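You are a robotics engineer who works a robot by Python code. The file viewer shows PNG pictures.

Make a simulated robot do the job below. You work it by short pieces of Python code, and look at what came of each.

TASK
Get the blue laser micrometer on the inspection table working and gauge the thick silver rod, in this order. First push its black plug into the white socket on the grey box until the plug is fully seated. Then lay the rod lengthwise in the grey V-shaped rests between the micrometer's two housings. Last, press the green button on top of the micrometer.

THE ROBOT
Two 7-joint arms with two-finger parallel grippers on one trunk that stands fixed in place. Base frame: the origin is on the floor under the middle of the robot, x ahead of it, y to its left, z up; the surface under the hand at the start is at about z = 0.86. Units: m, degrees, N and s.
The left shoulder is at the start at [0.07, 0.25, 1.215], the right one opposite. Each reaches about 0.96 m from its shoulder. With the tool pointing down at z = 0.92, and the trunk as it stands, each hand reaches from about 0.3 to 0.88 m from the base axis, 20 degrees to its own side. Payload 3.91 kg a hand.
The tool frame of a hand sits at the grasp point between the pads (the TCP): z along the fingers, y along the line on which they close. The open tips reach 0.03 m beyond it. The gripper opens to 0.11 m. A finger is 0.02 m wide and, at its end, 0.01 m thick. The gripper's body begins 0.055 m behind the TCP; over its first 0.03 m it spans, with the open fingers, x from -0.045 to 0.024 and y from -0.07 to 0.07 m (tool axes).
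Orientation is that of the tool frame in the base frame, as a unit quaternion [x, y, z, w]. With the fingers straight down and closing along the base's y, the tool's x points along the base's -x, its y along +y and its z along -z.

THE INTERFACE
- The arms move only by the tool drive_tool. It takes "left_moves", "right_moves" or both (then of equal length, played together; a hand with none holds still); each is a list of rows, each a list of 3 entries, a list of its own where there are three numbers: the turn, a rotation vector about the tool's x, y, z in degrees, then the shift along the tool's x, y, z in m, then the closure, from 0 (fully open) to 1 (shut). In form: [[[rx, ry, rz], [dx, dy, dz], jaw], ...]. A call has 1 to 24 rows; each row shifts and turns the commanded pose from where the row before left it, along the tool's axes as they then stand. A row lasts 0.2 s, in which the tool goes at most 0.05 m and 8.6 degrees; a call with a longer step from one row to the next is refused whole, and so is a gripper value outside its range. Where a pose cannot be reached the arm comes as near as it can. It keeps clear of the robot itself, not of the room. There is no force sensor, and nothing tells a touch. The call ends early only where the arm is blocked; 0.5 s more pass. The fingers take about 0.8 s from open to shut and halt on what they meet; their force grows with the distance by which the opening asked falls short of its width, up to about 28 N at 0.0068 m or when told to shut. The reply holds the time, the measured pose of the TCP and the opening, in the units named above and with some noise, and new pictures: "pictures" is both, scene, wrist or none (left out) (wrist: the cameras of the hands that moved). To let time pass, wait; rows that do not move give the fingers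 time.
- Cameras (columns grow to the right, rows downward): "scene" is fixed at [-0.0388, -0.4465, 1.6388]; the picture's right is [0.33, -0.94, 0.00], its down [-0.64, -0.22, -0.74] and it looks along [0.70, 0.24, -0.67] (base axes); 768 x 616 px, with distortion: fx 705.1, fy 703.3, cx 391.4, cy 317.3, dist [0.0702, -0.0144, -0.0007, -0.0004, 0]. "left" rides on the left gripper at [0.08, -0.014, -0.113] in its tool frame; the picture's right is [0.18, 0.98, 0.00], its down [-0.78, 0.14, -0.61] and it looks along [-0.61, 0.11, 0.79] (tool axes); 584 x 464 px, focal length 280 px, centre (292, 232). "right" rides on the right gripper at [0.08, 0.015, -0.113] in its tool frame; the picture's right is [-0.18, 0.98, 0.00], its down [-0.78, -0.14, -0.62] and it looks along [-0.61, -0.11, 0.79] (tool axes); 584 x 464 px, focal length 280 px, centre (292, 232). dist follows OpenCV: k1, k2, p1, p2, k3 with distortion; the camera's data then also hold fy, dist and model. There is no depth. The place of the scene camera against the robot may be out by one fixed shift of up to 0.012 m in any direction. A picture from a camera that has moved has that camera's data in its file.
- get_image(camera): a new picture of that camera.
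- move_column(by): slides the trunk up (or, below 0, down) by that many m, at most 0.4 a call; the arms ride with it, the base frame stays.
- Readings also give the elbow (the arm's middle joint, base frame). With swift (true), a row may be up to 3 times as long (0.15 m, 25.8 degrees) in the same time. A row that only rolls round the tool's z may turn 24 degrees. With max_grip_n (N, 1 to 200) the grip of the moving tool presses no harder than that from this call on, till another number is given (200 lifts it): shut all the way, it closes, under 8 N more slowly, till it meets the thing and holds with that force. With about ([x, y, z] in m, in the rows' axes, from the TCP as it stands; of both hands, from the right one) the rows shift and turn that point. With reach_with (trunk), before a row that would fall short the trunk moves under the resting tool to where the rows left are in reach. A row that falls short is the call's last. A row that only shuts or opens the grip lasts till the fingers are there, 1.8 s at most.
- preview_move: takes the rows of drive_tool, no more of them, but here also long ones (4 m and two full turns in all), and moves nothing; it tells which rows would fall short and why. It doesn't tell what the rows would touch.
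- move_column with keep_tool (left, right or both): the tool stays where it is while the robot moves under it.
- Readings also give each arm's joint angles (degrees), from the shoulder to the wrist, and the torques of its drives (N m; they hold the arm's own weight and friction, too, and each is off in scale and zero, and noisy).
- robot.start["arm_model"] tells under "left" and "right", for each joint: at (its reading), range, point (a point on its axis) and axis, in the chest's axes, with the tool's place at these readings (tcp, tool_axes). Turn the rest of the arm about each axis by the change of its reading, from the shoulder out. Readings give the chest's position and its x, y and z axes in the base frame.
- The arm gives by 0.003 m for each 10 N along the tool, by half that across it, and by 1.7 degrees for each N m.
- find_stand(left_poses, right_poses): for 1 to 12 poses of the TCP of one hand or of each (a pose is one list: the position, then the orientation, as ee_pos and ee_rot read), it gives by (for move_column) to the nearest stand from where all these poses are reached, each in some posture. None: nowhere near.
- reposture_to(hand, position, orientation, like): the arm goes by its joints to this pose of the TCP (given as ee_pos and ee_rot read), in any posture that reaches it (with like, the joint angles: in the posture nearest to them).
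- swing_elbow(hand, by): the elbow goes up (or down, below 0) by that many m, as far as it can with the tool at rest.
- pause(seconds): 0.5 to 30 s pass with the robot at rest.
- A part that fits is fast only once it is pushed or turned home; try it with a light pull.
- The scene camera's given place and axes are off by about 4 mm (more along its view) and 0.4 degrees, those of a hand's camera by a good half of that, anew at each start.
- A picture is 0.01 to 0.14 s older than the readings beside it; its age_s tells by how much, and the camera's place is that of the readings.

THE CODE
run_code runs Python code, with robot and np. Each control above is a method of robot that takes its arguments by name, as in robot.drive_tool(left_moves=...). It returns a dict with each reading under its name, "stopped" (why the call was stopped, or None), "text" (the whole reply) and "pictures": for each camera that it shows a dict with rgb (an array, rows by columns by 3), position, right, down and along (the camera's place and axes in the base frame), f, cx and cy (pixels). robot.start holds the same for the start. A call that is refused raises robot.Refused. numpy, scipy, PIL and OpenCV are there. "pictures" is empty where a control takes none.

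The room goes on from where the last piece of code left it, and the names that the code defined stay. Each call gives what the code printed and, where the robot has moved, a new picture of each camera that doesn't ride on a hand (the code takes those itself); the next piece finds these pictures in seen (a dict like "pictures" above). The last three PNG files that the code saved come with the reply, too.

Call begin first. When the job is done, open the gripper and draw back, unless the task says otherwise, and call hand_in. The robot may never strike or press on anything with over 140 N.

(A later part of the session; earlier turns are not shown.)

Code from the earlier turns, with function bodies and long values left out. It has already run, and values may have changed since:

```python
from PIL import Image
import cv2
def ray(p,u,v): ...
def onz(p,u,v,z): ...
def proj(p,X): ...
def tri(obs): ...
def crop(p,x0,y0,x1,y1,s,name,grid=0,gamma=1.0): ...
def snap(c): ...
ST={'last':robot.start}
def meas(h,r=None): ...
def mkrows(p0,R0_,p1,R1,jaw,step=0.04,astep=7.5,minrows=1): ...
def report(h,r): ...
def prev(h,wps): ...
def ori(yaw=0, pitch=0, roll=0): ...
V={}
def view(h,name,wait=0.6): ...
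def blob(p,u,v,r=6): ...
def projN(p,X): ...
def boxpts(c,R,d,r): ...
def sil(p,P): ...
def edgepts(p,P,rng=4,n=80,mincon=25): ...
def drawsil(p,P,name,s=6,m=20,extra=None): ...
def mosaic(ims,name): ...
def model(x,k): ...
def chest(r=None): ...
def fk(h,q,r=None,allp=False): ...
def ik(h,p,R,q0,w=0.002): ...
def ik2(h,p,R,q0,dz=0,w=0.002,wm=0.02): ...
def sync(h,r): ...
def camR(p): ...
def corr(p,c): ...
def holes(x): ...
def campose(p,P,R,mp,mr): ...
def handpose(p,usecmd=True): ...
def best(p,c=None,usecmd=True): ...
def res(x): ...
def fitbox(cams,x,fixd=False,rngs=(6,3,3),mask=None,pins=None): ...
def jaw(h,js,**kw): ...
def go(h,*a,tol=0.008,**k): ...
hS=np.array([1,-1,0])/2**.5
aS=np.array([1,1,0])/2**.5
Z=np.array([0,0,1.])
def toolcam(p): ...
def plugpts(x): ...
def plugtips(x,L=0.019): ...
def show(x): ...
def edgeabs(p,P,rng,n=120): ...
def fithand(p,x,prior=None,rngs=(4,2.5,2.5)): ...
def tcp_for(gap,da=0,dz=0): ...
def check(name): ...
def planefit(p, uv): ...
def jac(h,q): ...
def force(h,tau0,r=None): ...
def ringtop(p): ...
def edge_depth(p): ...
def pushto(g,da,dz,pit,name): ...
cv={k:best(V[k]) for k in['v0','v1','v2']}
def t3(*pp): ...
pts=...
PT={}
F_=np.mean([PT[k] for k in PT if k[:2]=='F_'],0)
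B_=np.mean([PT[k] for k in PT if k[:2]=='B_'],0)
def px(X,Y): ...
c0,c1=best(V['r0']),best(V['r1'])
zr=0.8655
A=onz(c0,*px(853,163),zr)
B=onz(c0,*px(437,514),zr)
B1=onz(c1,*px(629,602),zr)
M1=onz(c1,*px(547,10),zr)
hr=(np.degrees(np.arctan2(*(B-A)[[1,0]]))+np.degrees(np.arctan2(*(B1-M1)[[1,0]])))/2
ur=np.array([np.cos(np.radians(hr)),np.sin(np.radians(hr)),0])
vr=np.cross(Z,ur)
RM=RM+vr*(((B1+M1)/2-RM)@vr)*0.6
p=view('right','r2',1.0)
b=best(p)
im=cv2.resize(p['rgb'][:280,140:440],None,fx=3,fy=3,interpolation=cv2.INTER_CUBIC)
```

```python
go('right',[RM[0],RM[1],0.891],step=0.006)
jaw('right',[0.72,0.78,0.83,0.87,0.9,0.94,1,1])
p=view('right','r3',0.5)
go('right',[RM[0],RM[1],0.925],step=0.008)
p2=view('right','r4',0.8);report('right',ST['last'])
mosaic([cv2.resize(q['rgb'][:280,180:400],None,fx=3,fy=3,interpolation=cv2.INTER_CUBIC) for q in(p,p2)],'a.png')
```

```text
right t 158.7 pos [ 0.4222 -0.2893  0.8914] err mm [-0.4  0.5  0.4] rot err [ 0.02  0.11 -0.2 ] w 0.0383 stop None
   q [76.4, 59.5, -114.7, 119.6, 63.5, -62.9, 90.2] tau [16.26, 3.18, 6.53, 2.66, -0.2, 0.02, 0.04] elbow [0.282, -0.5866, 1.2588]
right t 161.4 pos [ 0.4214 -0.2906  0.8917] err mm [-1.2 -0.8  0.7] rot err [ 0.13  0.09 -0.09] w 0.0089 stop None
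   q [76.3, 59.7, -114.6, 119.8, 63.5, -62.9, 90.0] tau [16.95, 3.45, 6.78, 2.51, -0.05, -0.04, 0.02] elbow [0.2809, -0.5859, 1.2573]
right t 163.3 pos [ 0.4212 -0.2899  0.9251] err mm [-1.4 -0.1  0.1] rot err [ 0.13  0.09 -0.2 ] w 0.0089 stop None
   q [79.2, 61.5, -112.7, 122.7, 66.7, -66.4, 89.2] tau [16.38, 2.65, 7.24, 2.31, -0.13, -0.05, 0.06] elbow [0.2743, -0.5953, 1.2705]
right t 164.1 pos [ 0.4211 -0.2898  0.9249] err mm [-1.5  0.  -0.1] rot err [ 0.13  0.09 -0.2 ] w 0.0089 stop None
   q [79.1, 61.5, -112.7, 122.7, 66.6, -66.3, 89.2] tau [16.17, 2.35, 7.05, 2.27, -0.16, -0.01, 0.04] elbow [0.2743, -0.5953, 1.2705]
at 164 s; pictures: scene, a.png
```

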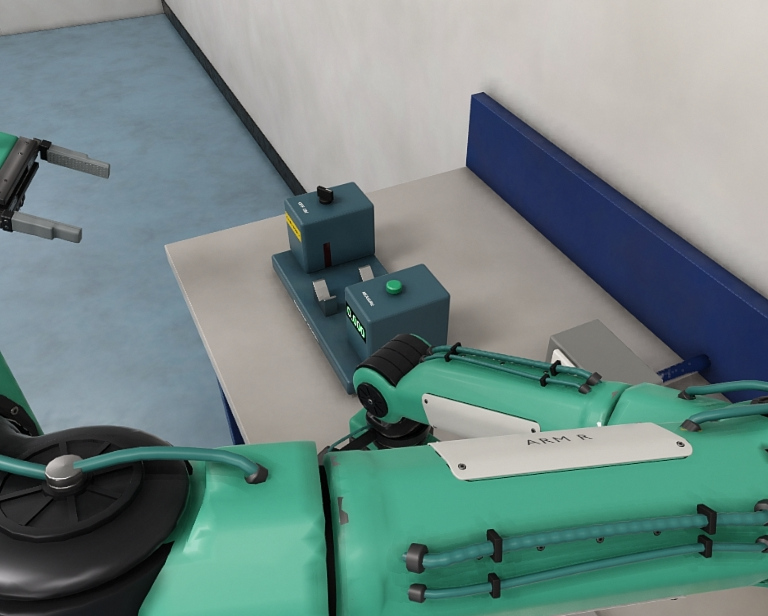

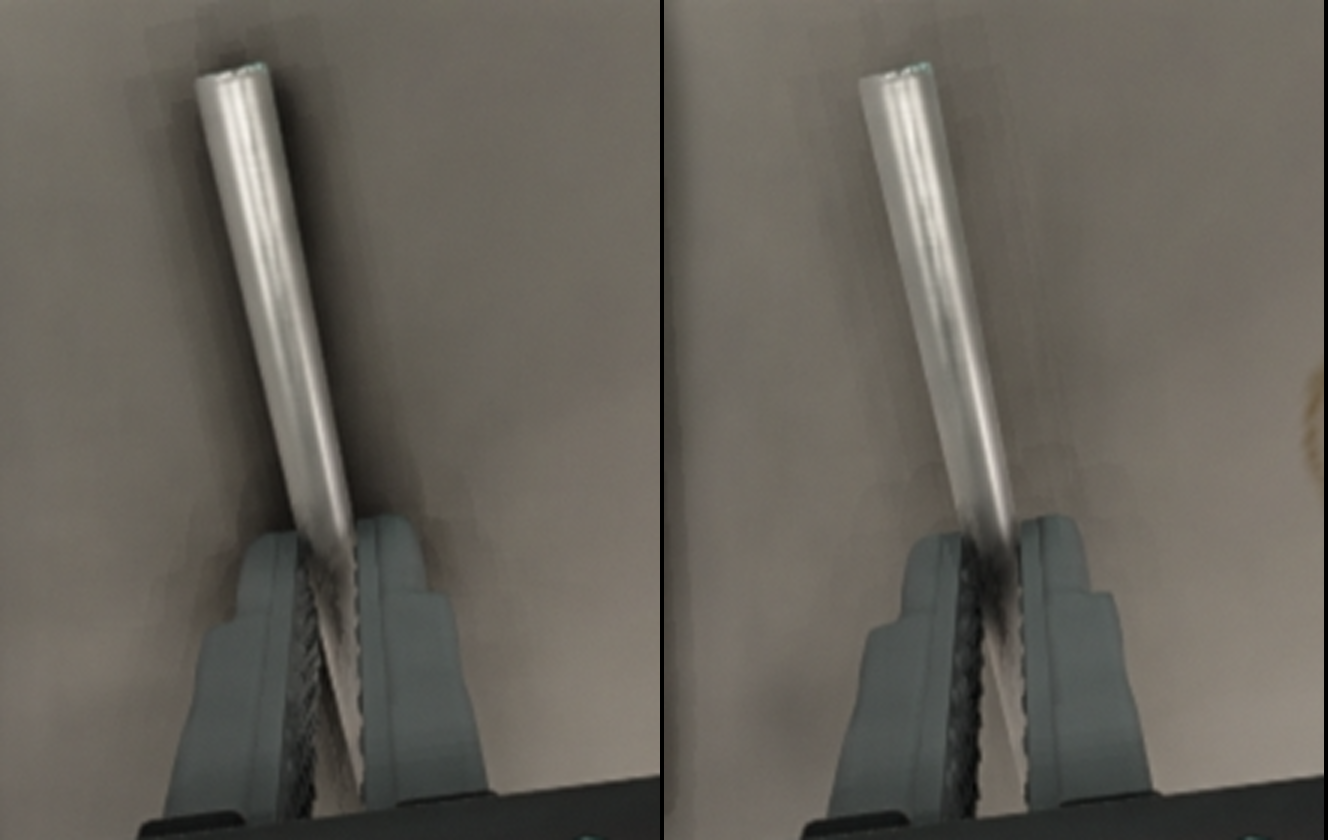

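```python
VC=0.4712*aS+0.6005*hS
prev('right',[([RM[0]+0.03,RM[1],1.09],ori(-25,0,0)),([VC[0],VC[1],1.09],ori(-45,0,0)),([VC[0],VC[1],0.94],ori(-45,0,0))])
go('right',[RM[0]+0.03,RM[1],1.09],ori(-25,0,0),step=0.025)
go('right',[VC[0],VC[1],1.09],ori(-45,0,0),step=0.025)
p=view('right','r5',0.8);crop(p,100,0,500,280,3,'a.png',20,.8)
prev('left',[(VC-0.24*hS+[0,0,1.0],ori(-50,80,-175))])
```

```text
every row is in reach
right t 166.1 pos [ 0.452  -0.2907  1.0895] err mm [-0.6 -0.9 -0.5] rot err [ 0.16  0.2  -0.07] w 0.0089 stop None
   q [94.9, 65.1, -102.7, 126.7, 86.7, -82.0, 86.7] tau [16.09, -1.01, 7.98, -0.27, -0.21, 0.07, 0.05] elbow [0.2537, -0.6019, 1.3349]
right t 169.6 pos [ 0.7562 -0.091   1.0905] err mm [-1.6  0.4  0.5] rot err [-0.09 -0.21  0.23] w 0.0089 stop None
   q [91.2, 13.6, -97.5, 56.1, 94.7, -84.4, 86.9] tau [31.82, 0.35, 7.7, -1.84, -0.12, 0.03, -0.02] elbow [0.4611, -0.325, 1.317]
every row is in reach
at 170 s; pictures: scene, a.png
```

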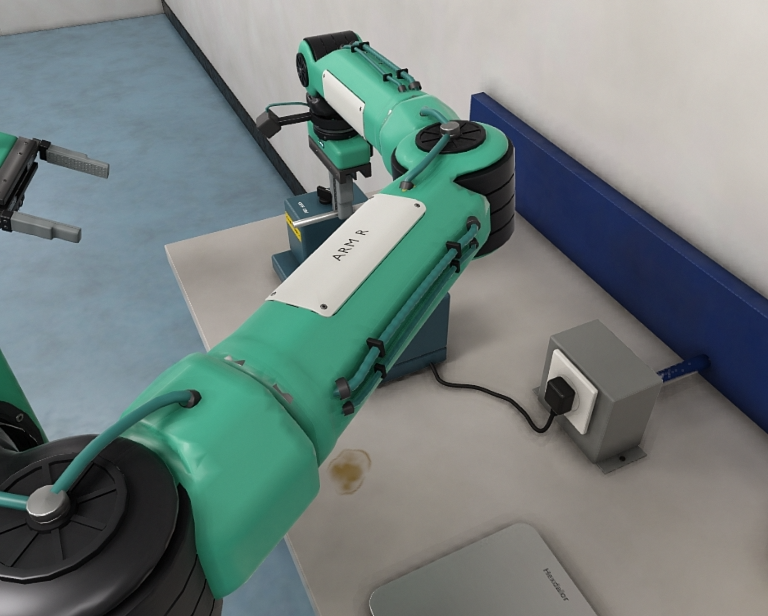

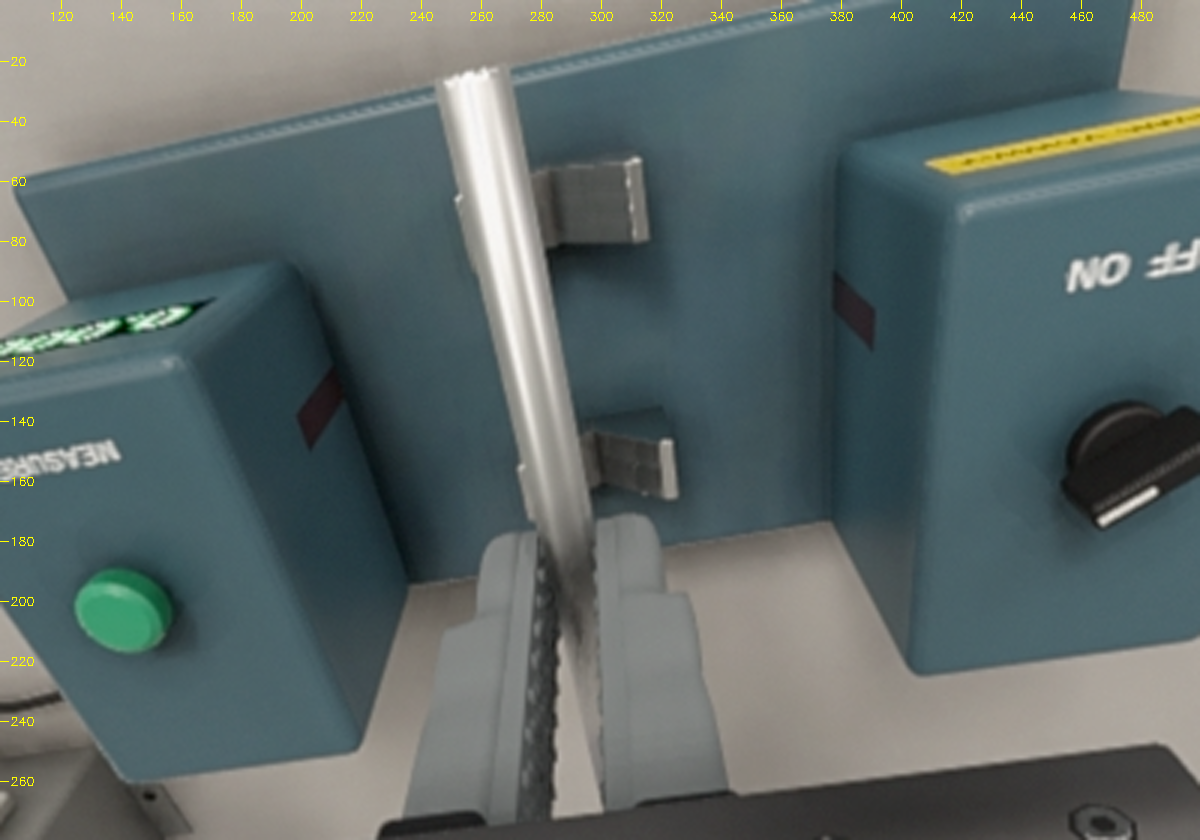

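```python
go('left',VC-0.25*hS+[0,0,1.0],ori(-50,80,-175))
go('right',[VC[0],VC[1],0.99],step=0.02)
p=view('left','l7');crop(p,100,0,500,280,3,'t.png',20,.8)
go('right',[VC[0],VC[1],0.965],step=0.01)
p=view('right','r6',0.8);b=best(p)
im=cv2.resize(p['rgb'][:280,140:440],None,fx=3,fy=3,interpolation=cv2.INTER_CUBIC)
for k in PT:
    q=proj(b,PT[k]);cv2.circle(im,(int((q[0]-140+.5)*3),int((q[1]+.5)*3)),3,(255,0,0),-1)
Image.fromarray(im).save('a.png')
p=view('left','l8');crop(p,100,0,500,280,3,'b.png',20,.8)
```

```text
left t 171.9 pos [0.5838 0.0803 0.9966] err mm [ 2.8 -5.  -3.4] rot err [-0.37 -0.05 -0.18] w 0.1097 stop None
   q [52.8, 48.5, -88.1, 109.3, -54.1, -15.7, -70.3] tau [16.93, 2.47, 7.57, 0.54, -0.3, -0.73, -0.34] elbow [0.2941, 0.5338, 1.1424]
right t 173.5 pos [ 0.7575 -0.0917  0.989 ] err mm [-0.3 -0.3 -1. ] rot err [-0.09 -0.21  0.23] w 0.0089 stop None
   q [82.1, 11.3, -97.9, 50.8, 89.6, -77.6, 84.9] tau [31.97, -0.31, 7.21, -1.31, -0.2, 0.03, -0.01] elbow [0.4616, -0.3067, 1.2604]
right t 175.0 pos [ 0.7576 -0.0922  0.9639] err mm [-0.2 -0.8 -1.1] rot err [-0.09 -0.21  0.23] w 0.0089 stop None
   q [79.9, 10.5, -97.9, 48.9, 88.5, -76.0, 84.1] tau [31.61, -0.06, 6.63, -0.47, -0.19, 0.04, 0.09] elbow [0.4603, -0.301, 1.2466]
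at 176 s; pictures: scene, t.png, a.png, b.png
```

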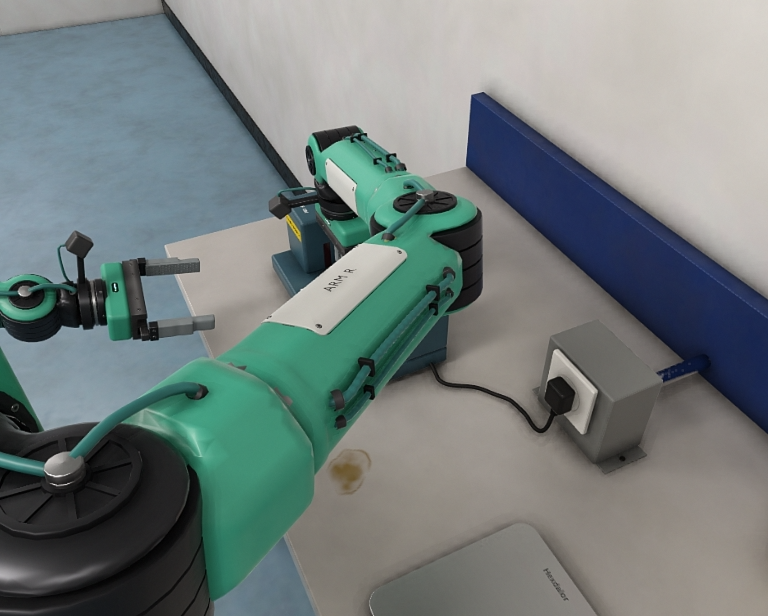

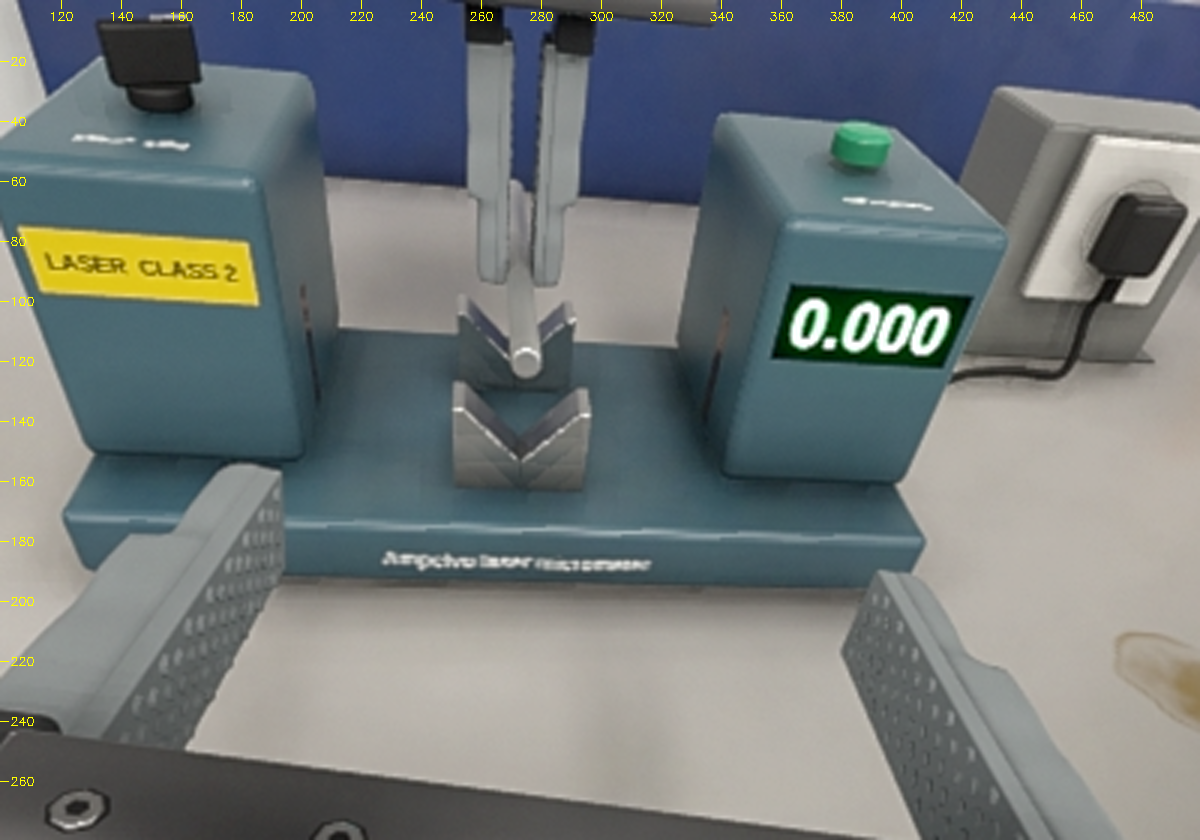

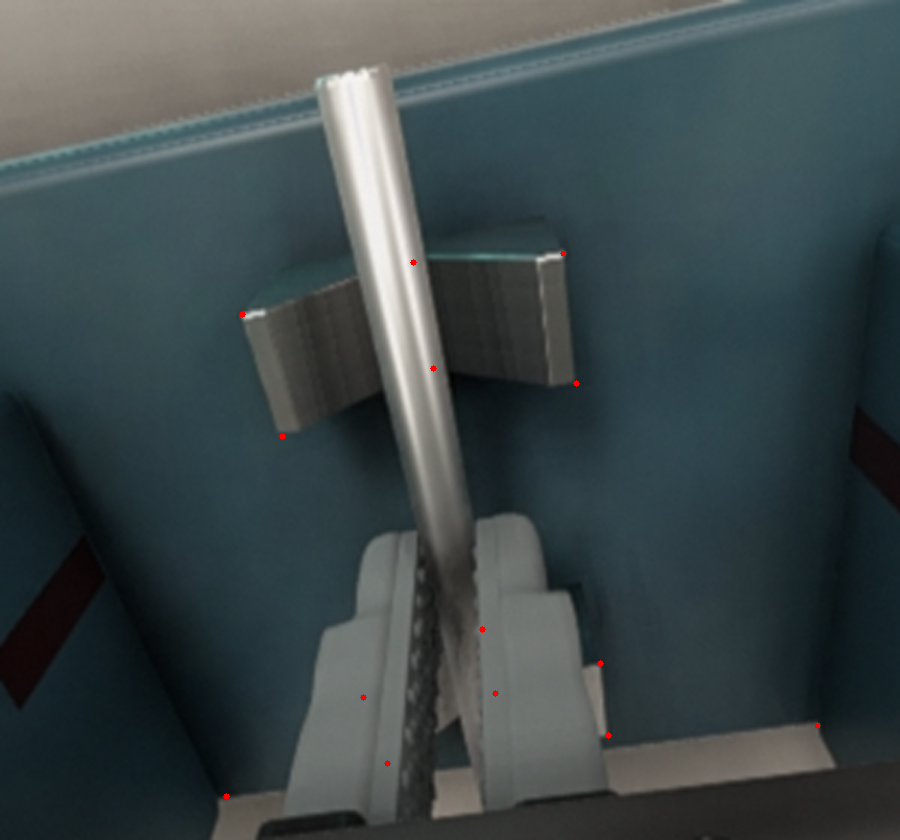

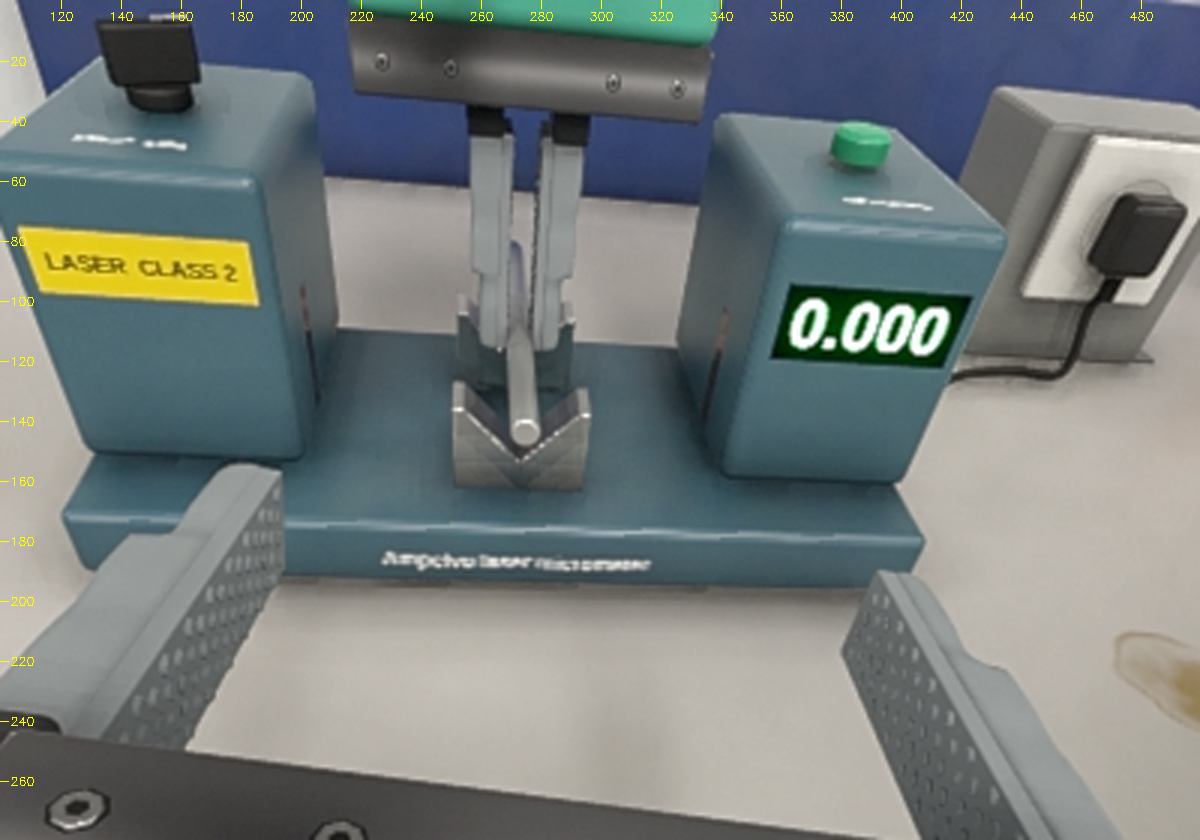

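```python
go('right',[VC[0],VC[1],0.946],step=0.005);tau=np.array(ST['last']['right_joint torques'])
go('right',[VC[0],VC[1],0.9405],step=0.0015)
p=view('right','r7',0.6);print(force('right',tau));crop(p,140,0,440,280,3,'a.png',20,.8)
p=view('left','l9');crop(p,190,20,370,200,5,'b.png',20,.8)
```

```text
right t 177.7 pos [ 0.7574 -0.0908  0.9447] err mm [-0.4  0.6 -1.3] rot err [-0.09 -0.21  0.23] w 0.0089 stop None
   q [78.3, 9.5, -97.8, 46.7, 87.8, -74.8, 83.1] tau [32.1, 0.41, 6.36, -0.63, -0.24, 0.07, 0.07] elbow [0.4578, -0.2958, 1.2361]
right t 178.9 pos [ 0.7556 -0.0903  0.9429] err mm [-2.2  1.1  2.4] rot err [-0.15 -0.06  0.23] w 0.0089 stop None
   q [77.9, 9.1, -97.7, 45.7, 87.7, -74.8, 82.5] tau [28.86, -1.26, 5.44, -1.0, -0.19, 0.71, 0.03] elbow [0.4584, -0.2942, 1.232]
[ 3.3975  2.6864 -6.8176]
at 180 s; pictures: scene, a.png, b.png
```

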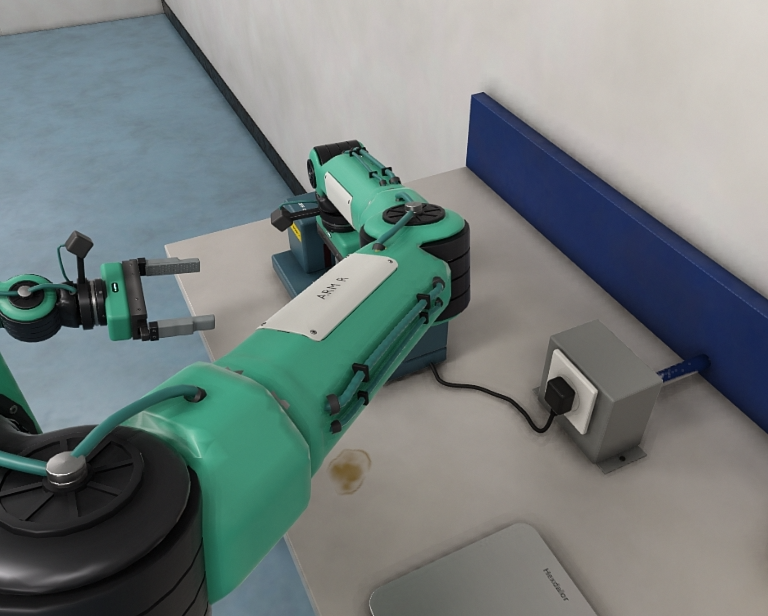

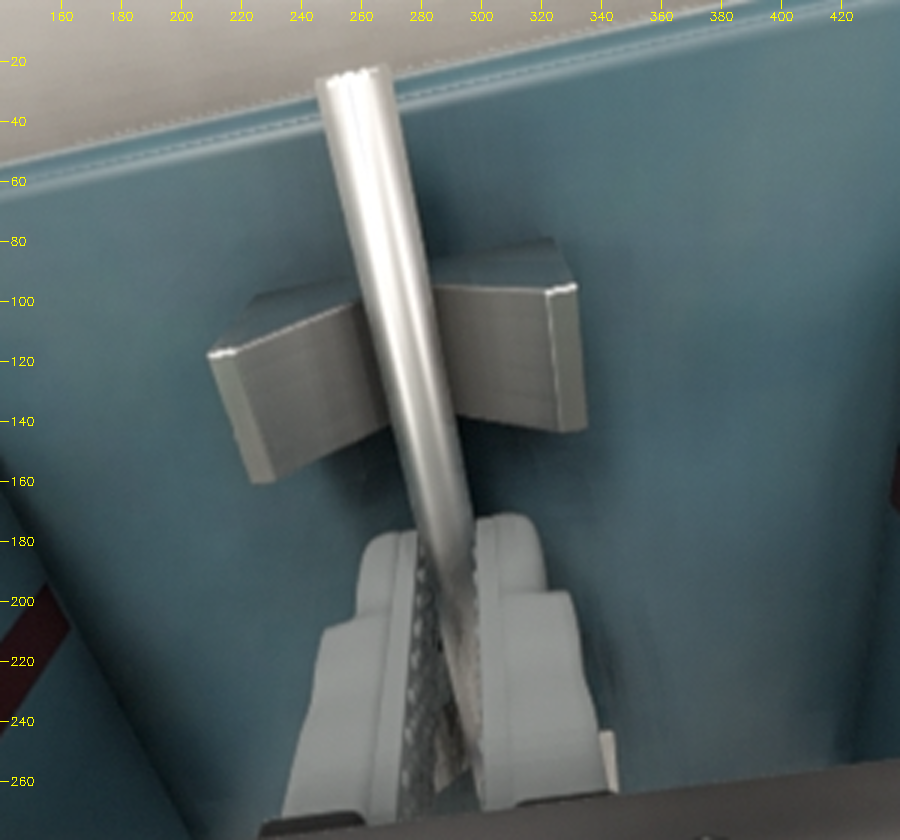

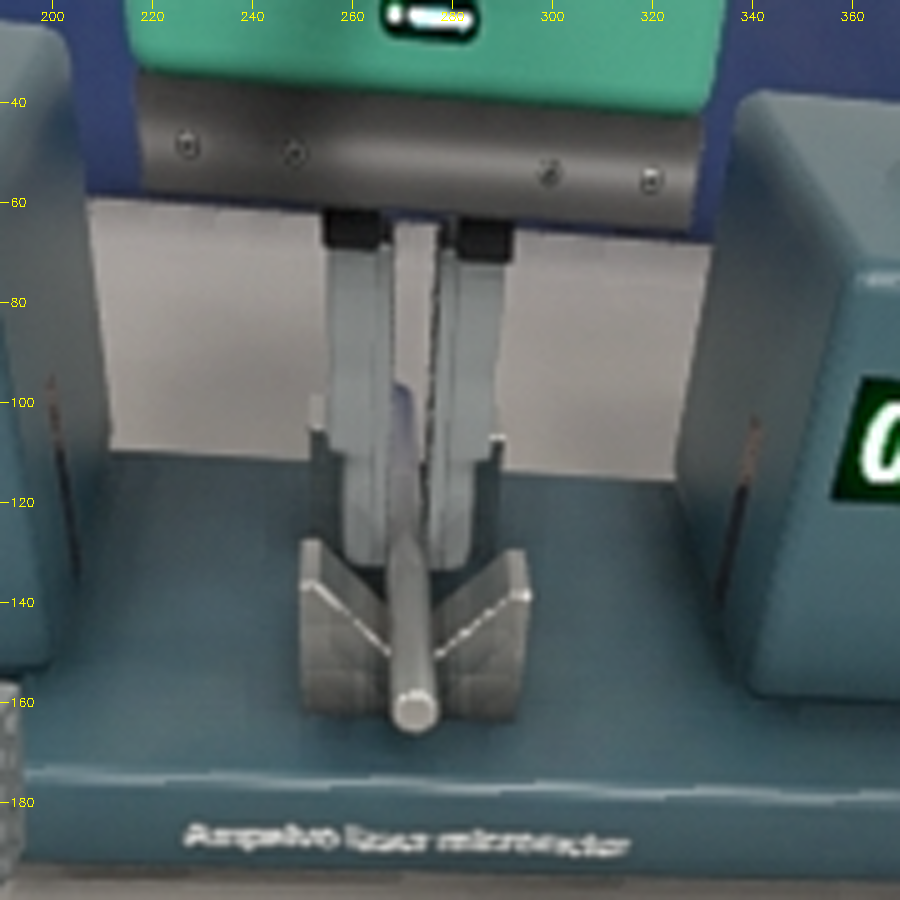

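```python
go('right',[VC[0],VC[1],0.9417],step=0.002)
jaw('right',[0.95,0.92,0.89,0.85,0.8,0.72,0.68,0.68])
go('right',[VC[0],VC[1],0.98],step=0.01)
go('right',[VC[0],VC[1],1.08],step=0.025)
p=view('right','r8',1.0);crop(p,100,0,500,280,3,'a.png',20,.8)
p=view('left','l10');crop(p,100,0,500,280,3,'b.png',20,.8)
```

```text
right t 180.5 pos [ 0.7556 -0.0905  0.9429] err mm [-2.2  0.9  1.2] rot err [-0.19 -0.17  0.33] w 0.0089 stop None
   q [77.9, 9.2, -97.7, 45.9, 87.7, -74.8, 82.7] tau [30.79, -0.31, 6.52, -0.5, -0.24, 0.51, 0.09] elbow [0.4577, -0.2954, 1.2306]
right t 183.3 pos [ 0.7579 -0.0914  0.9406] err mm [ 0.1  0.  -1.1] rot err [0.04 0.11 0.18] w 0.0358 stop None
   q [77.7, 9.2, -97.4, 45.7, 87.7, -74.8, 82.4] tau [30.67, -0.55, 6.12, -0.51, -0.14, -0.01, 0.04] elbow [0.4587, -0.2953, 1.2328]
right t 184.5 pos [ 0.7568 -0.0914  0.9793] err mm [-1.   0.  -0.7] rot err [0.04 0.11 0.18] w 0.0358 stop None
   q [81.2, 11.0, -97.7, 49.8, 89.3, -77.1, 84.4] tau [30.6, -0.35, 6.85, -1.2, -0.09, -0.11, -0.01] elbow [0.4605, -0.3063, 1.2524]
right t 186.1 pos [ 0.7571 -0.0913  1.0807] err mm [-0.7  0.1  0.7] rot err [0.09 0.21 0.18] w 0.0358 stop None
   q [88.9, 13.3, -95.4, 55.1, 92.4, -84.6, 86.5] tau [30.61, -0.16, 7.4, -1.47, -0.13, -0.04, 0.02] elbow [0.4635, -0.3244, 1.3052]
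at 188 s; pictures: scene, a.png, b.png
```

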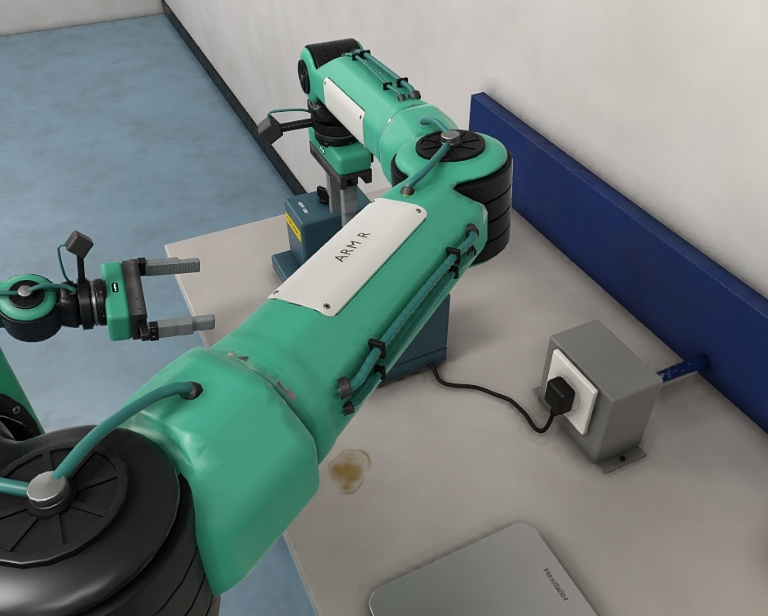

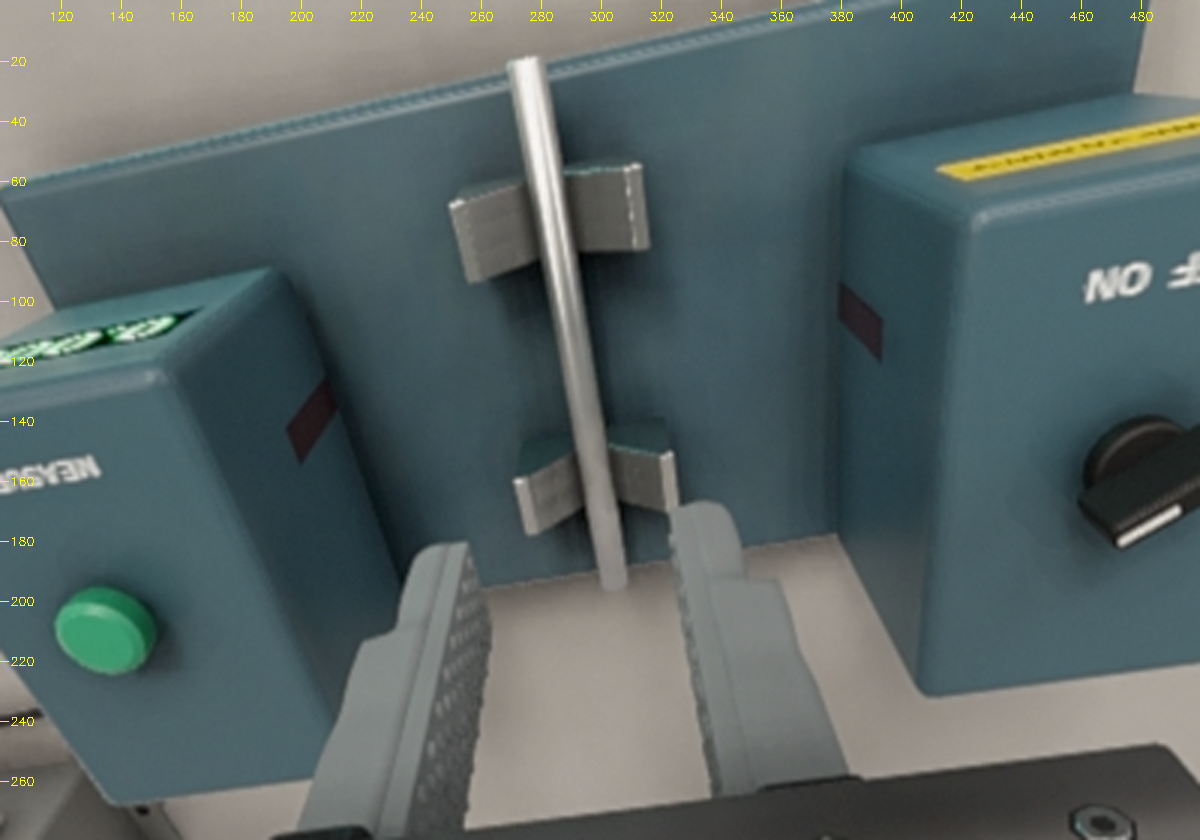

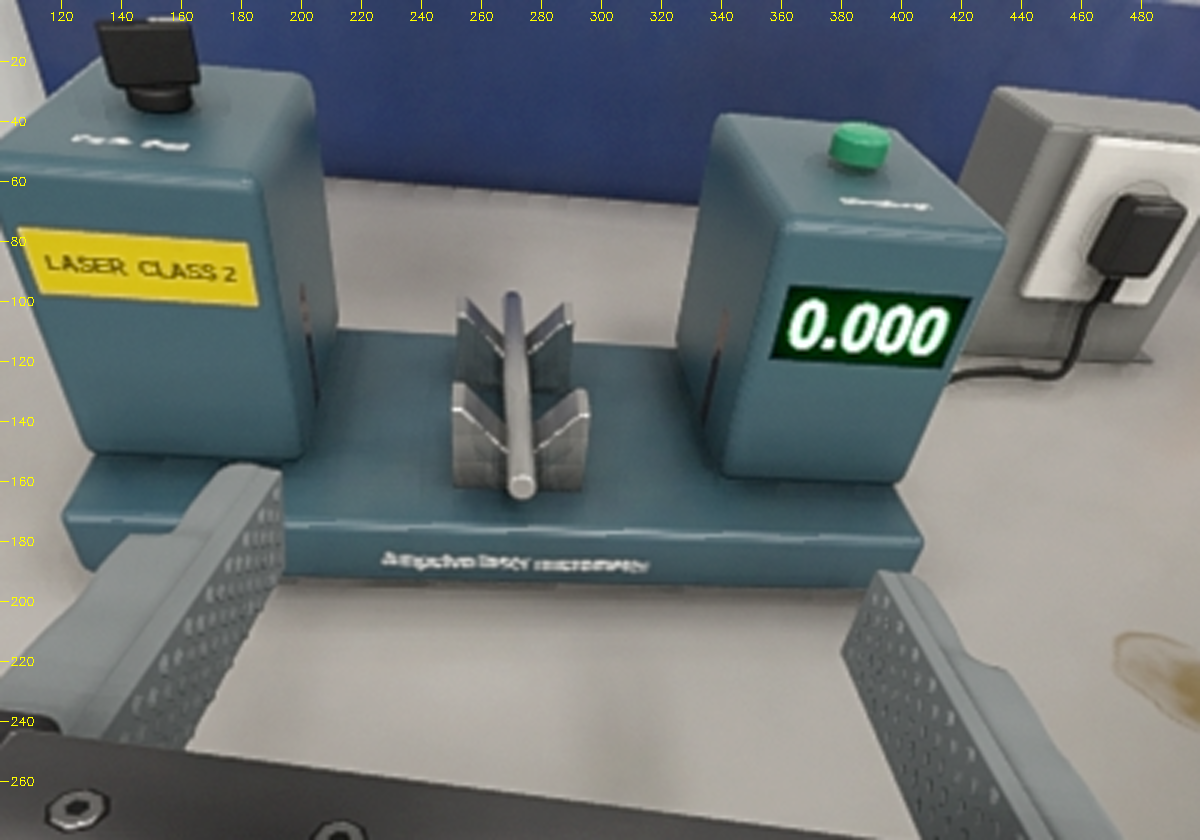

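```python
b8=best(V['r8']);Xb,e=tri([(cv['v0'],*px(361,396)),(cv['v2'],*px(331,762)),(b8,*px(101,636)),(best(V['r5']),*px(120,616))]);print(Xb,e)
go('right',[Xb[0],Xb[1],1.09],jaw=1.0,step=0.025)
go('right',[Xb[0],Xb[1],Xb[2]+0.03+0.008],step=0.01)
p=view('right','b0',0.8);report('right',ST['last']);tau=np.array(ST['last']['right_joint torques'])
crop(p,200,100,400,280,4,'a.png',20,.8)
p=view('left','l11');crop(p,320,0,470,140,6,'b.png',20,.8)
```

```text
[ 0.6801 -0.1961  1.0103] [array([ 0.2, -0.3]), array([0.1, 0.1]), array([1.2, 0.1]), array([-1.2,  0.2])]
right t 189.4 pos [ 0.6811 -0.1978  1.0903] err mm [ 1.  -1.7  0.3] rot err [-0.02  0.26  0.18] w 0.0 stop None
   q [90.3, 34.0, -95.6, 81.7, 91.1, -84.6, 92.4] tau [27.13, 0.04, 9.03, -1.13, -0.05, -0.1, 0.05] elbow [0.4125, -0.4574, 1.3175]
right t 190.8 pos [ 0.6805 -0.1959  1.0476] err mm [ 0.4  0.2 -0.7] rot err [-0.02  0.26  0.18] w 0.0 stop None
   q [86.3, 33.3, -96.5, 80.5, 88.3, -81.1, 92.3] tau [27.38, 0.75, 9.09, -0.61, -0.11, 0.04, 0.03] elbow [0.4122, -0.4542, 1.2997]
right t 191.6 pos [ 0.6801 -0.1971  1.0481] err mm [-0.  -1.  -0.2] rot err [-0.02  0.26  0.18] w 0.0 stop None
   q [86.3, 33.4, -96.5, 80.7, 88.3, -81.1, 92.4] tau [27.08, 0.88, 9.13, -0.69, -0.1, 0.0, 0.02] elbow [0.4141, -0.453, 1.2988]
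at 192 s; pictures: scene, a.png, b.png
```

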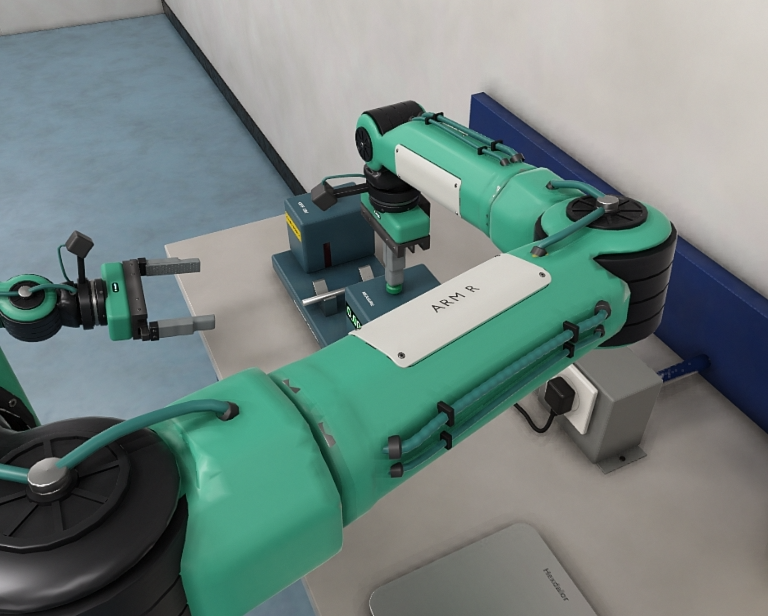

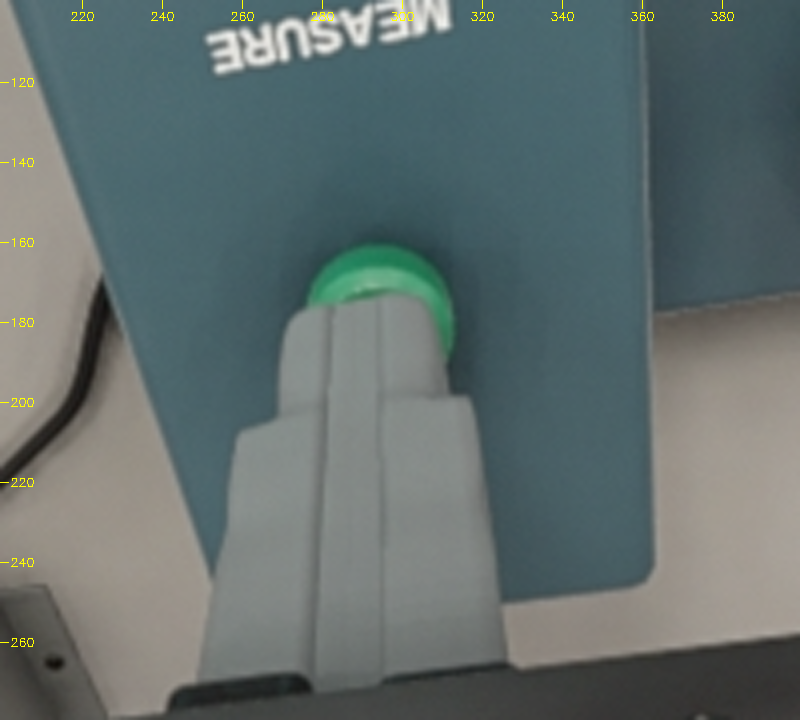

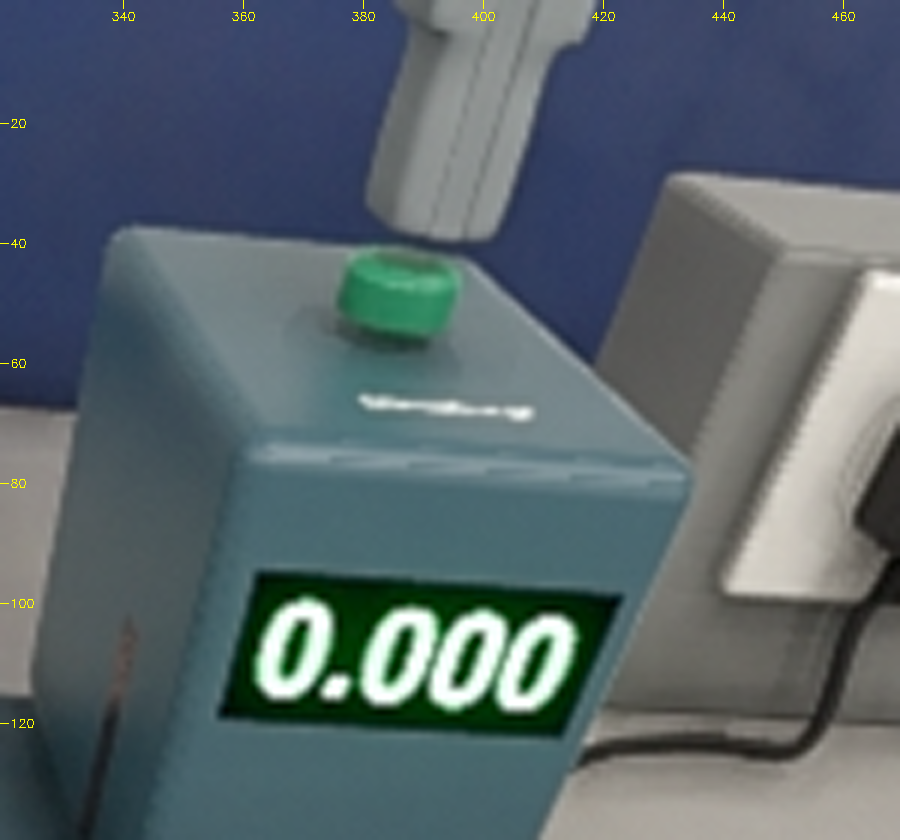

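```python
ref=V['l11']['rgb'][96:122,358:422].astype(float);ims=[]
go('right',[Xb[0],Xb[1],Xb[2]+0.03+0.001],step=0.003,quiet=True)
for d in [0.002,0.004,0.006,0.008]:
    r=go('right',[Xb[0],Xb[1],Xb[2]+0.03-d],step=0.0015,quiet=True)
    F=force('right',tau);p=snap('left')
    df=np.abs(p['rgb'][96:122,358:422]-ref).mean()
    print(d,r['time'],r['right_ee_pos'],F.round(1),round(df,1))
    ims.append(cv2.resize(p['rgb'][10:130,340:440],None,fx=4,fy=4,interpolation=cv2.INTER_CUBIC))
    if df>20 or F[2]<-12: break
mosaic(ims,'a.png')
```

```text
0.002 193.8 [0.6808, -0.1974, 1.0387] [-1.2 -0.2 -2.7] 21.8
at 194 s; pictures: scene, a.png
```

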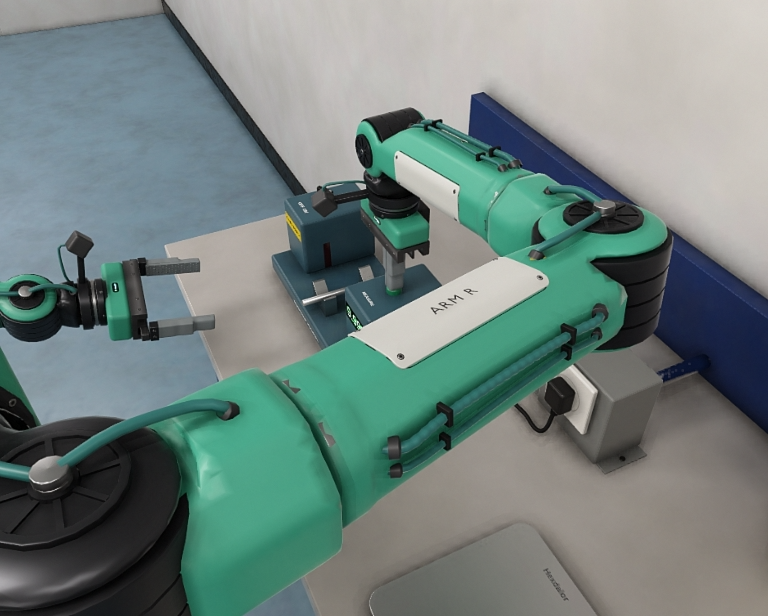

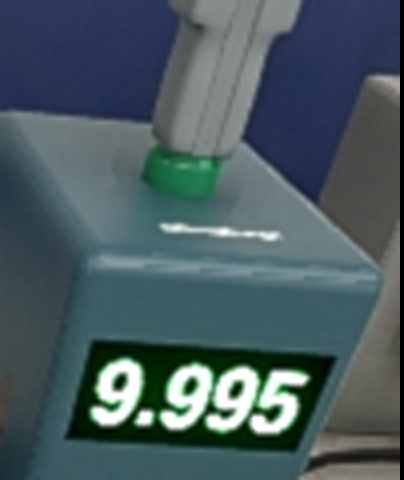

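```python
go('right',[Xb[0],Xb[1],Xb[2]+0.03-0.0038],step=0.002);print(force('right',tau))
go('right',[Xb[0],Xb[1],1.12],step=0.02)
go('right',[0.50,-0.42,1.2],ori(-20,0,0),jaw=0,step=0.035)
p=view('left','l12',2.0);crop(p,100,0,540,280,3,'a.png',0,.8)
go('left',[0.52,0.22,1.15],ori(-55,70,-175))
r=robot.pause(seconds=3)
p=snap('right');crop(p,0,0,584,300,2,'b.png',0)
```

```text
right t 194.2 pos [ 0.6808 -0.1974  1.0385] err mm [ 0.7 -1.3  2. ] rot err [0.04 0.11 0.18] w 0.0 stop None
   q [85.4, 33.1, -96.6, 80.1, 87.7, -80.3, 92.2] tau [24.88, 0.4, 7.79, -0.88, -0.08, 0.0, 0.01] elbow [0.4141, -0.4517, 1.2952]
[ 0.0007  0.1374 -3.64  ]
right t 195.6 pos [ 0.6798 -0.1963  1.1193] err mm [-0.3 -0.2 -0.7] rot err [0.09 0.21 0.18] w 0.0 stop None
   q [91.5, 34.0, -94.0, 81.9, 91.7, -87.1, 92.7] tau [27.96, -0.29, 9.65, -1.36, -0.06, -0.1, 0.08] elbow [0.4128, -0.4608, 1.3344]
right t 198.4 pos [ 0.4995 -0.4223  1.2026] err mm [-0.5 -2.3  2.6] rot err [ 0.21 -0.15  0.08] w 0.1102 stop None
   q [97.7, 74.6, -87.4, 111.9, 95.7, -98.3, 57.6] tau [15.35, -2.37, 8.76, -1.76, -0.14, -0.1, 0.07] elbow [0.1973, -0.632, 1.3401]
left t 202.1 pos [0.5212 0.2153 1.1496] err mm [ 1.2 -4.7 -0.4] rot err [-0.44 -0.16 -0.3 ] w 0.1097 stop None
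   q [102.8, 74.7, -123.4, 127.0, -29.4, 2.2, -76.6] tau [11.06, -7.21, 8.74, -3.61, -0.12, -0.6, -0.35] elbow [0.1898, 0.6345, 1.3355]
at 205 s; pictures: scene, a.png, b.png
```

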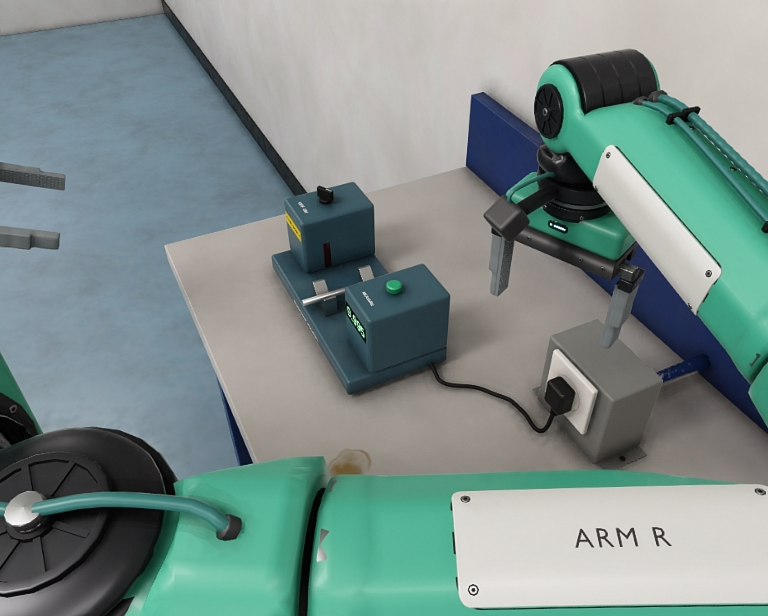

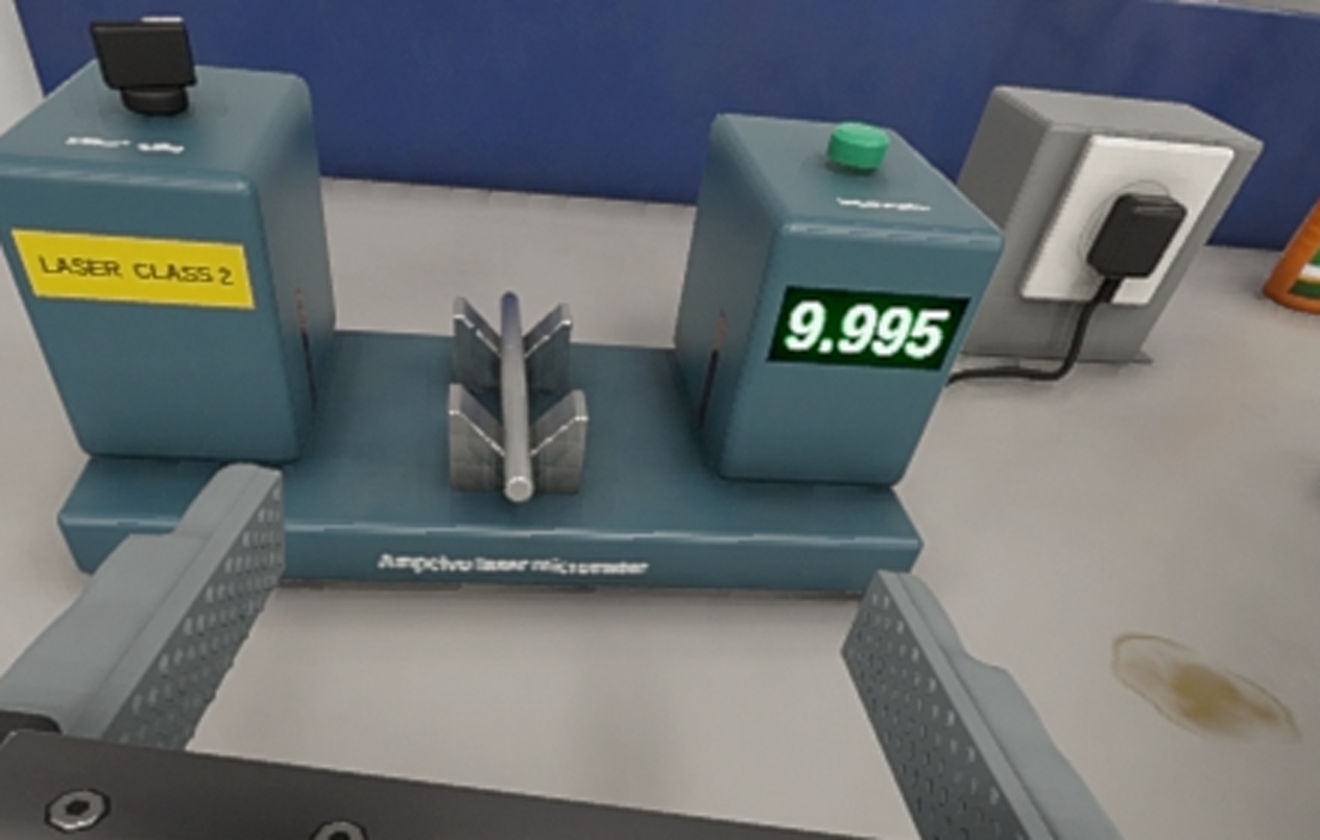

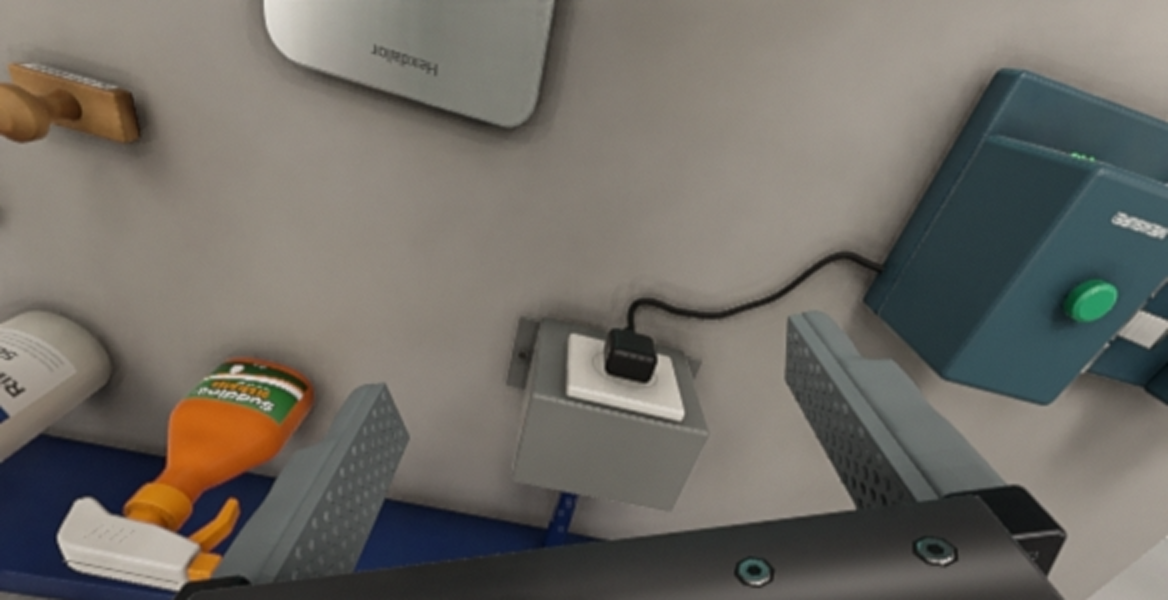

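Request:
hand_in()

```text
Handed in.
```

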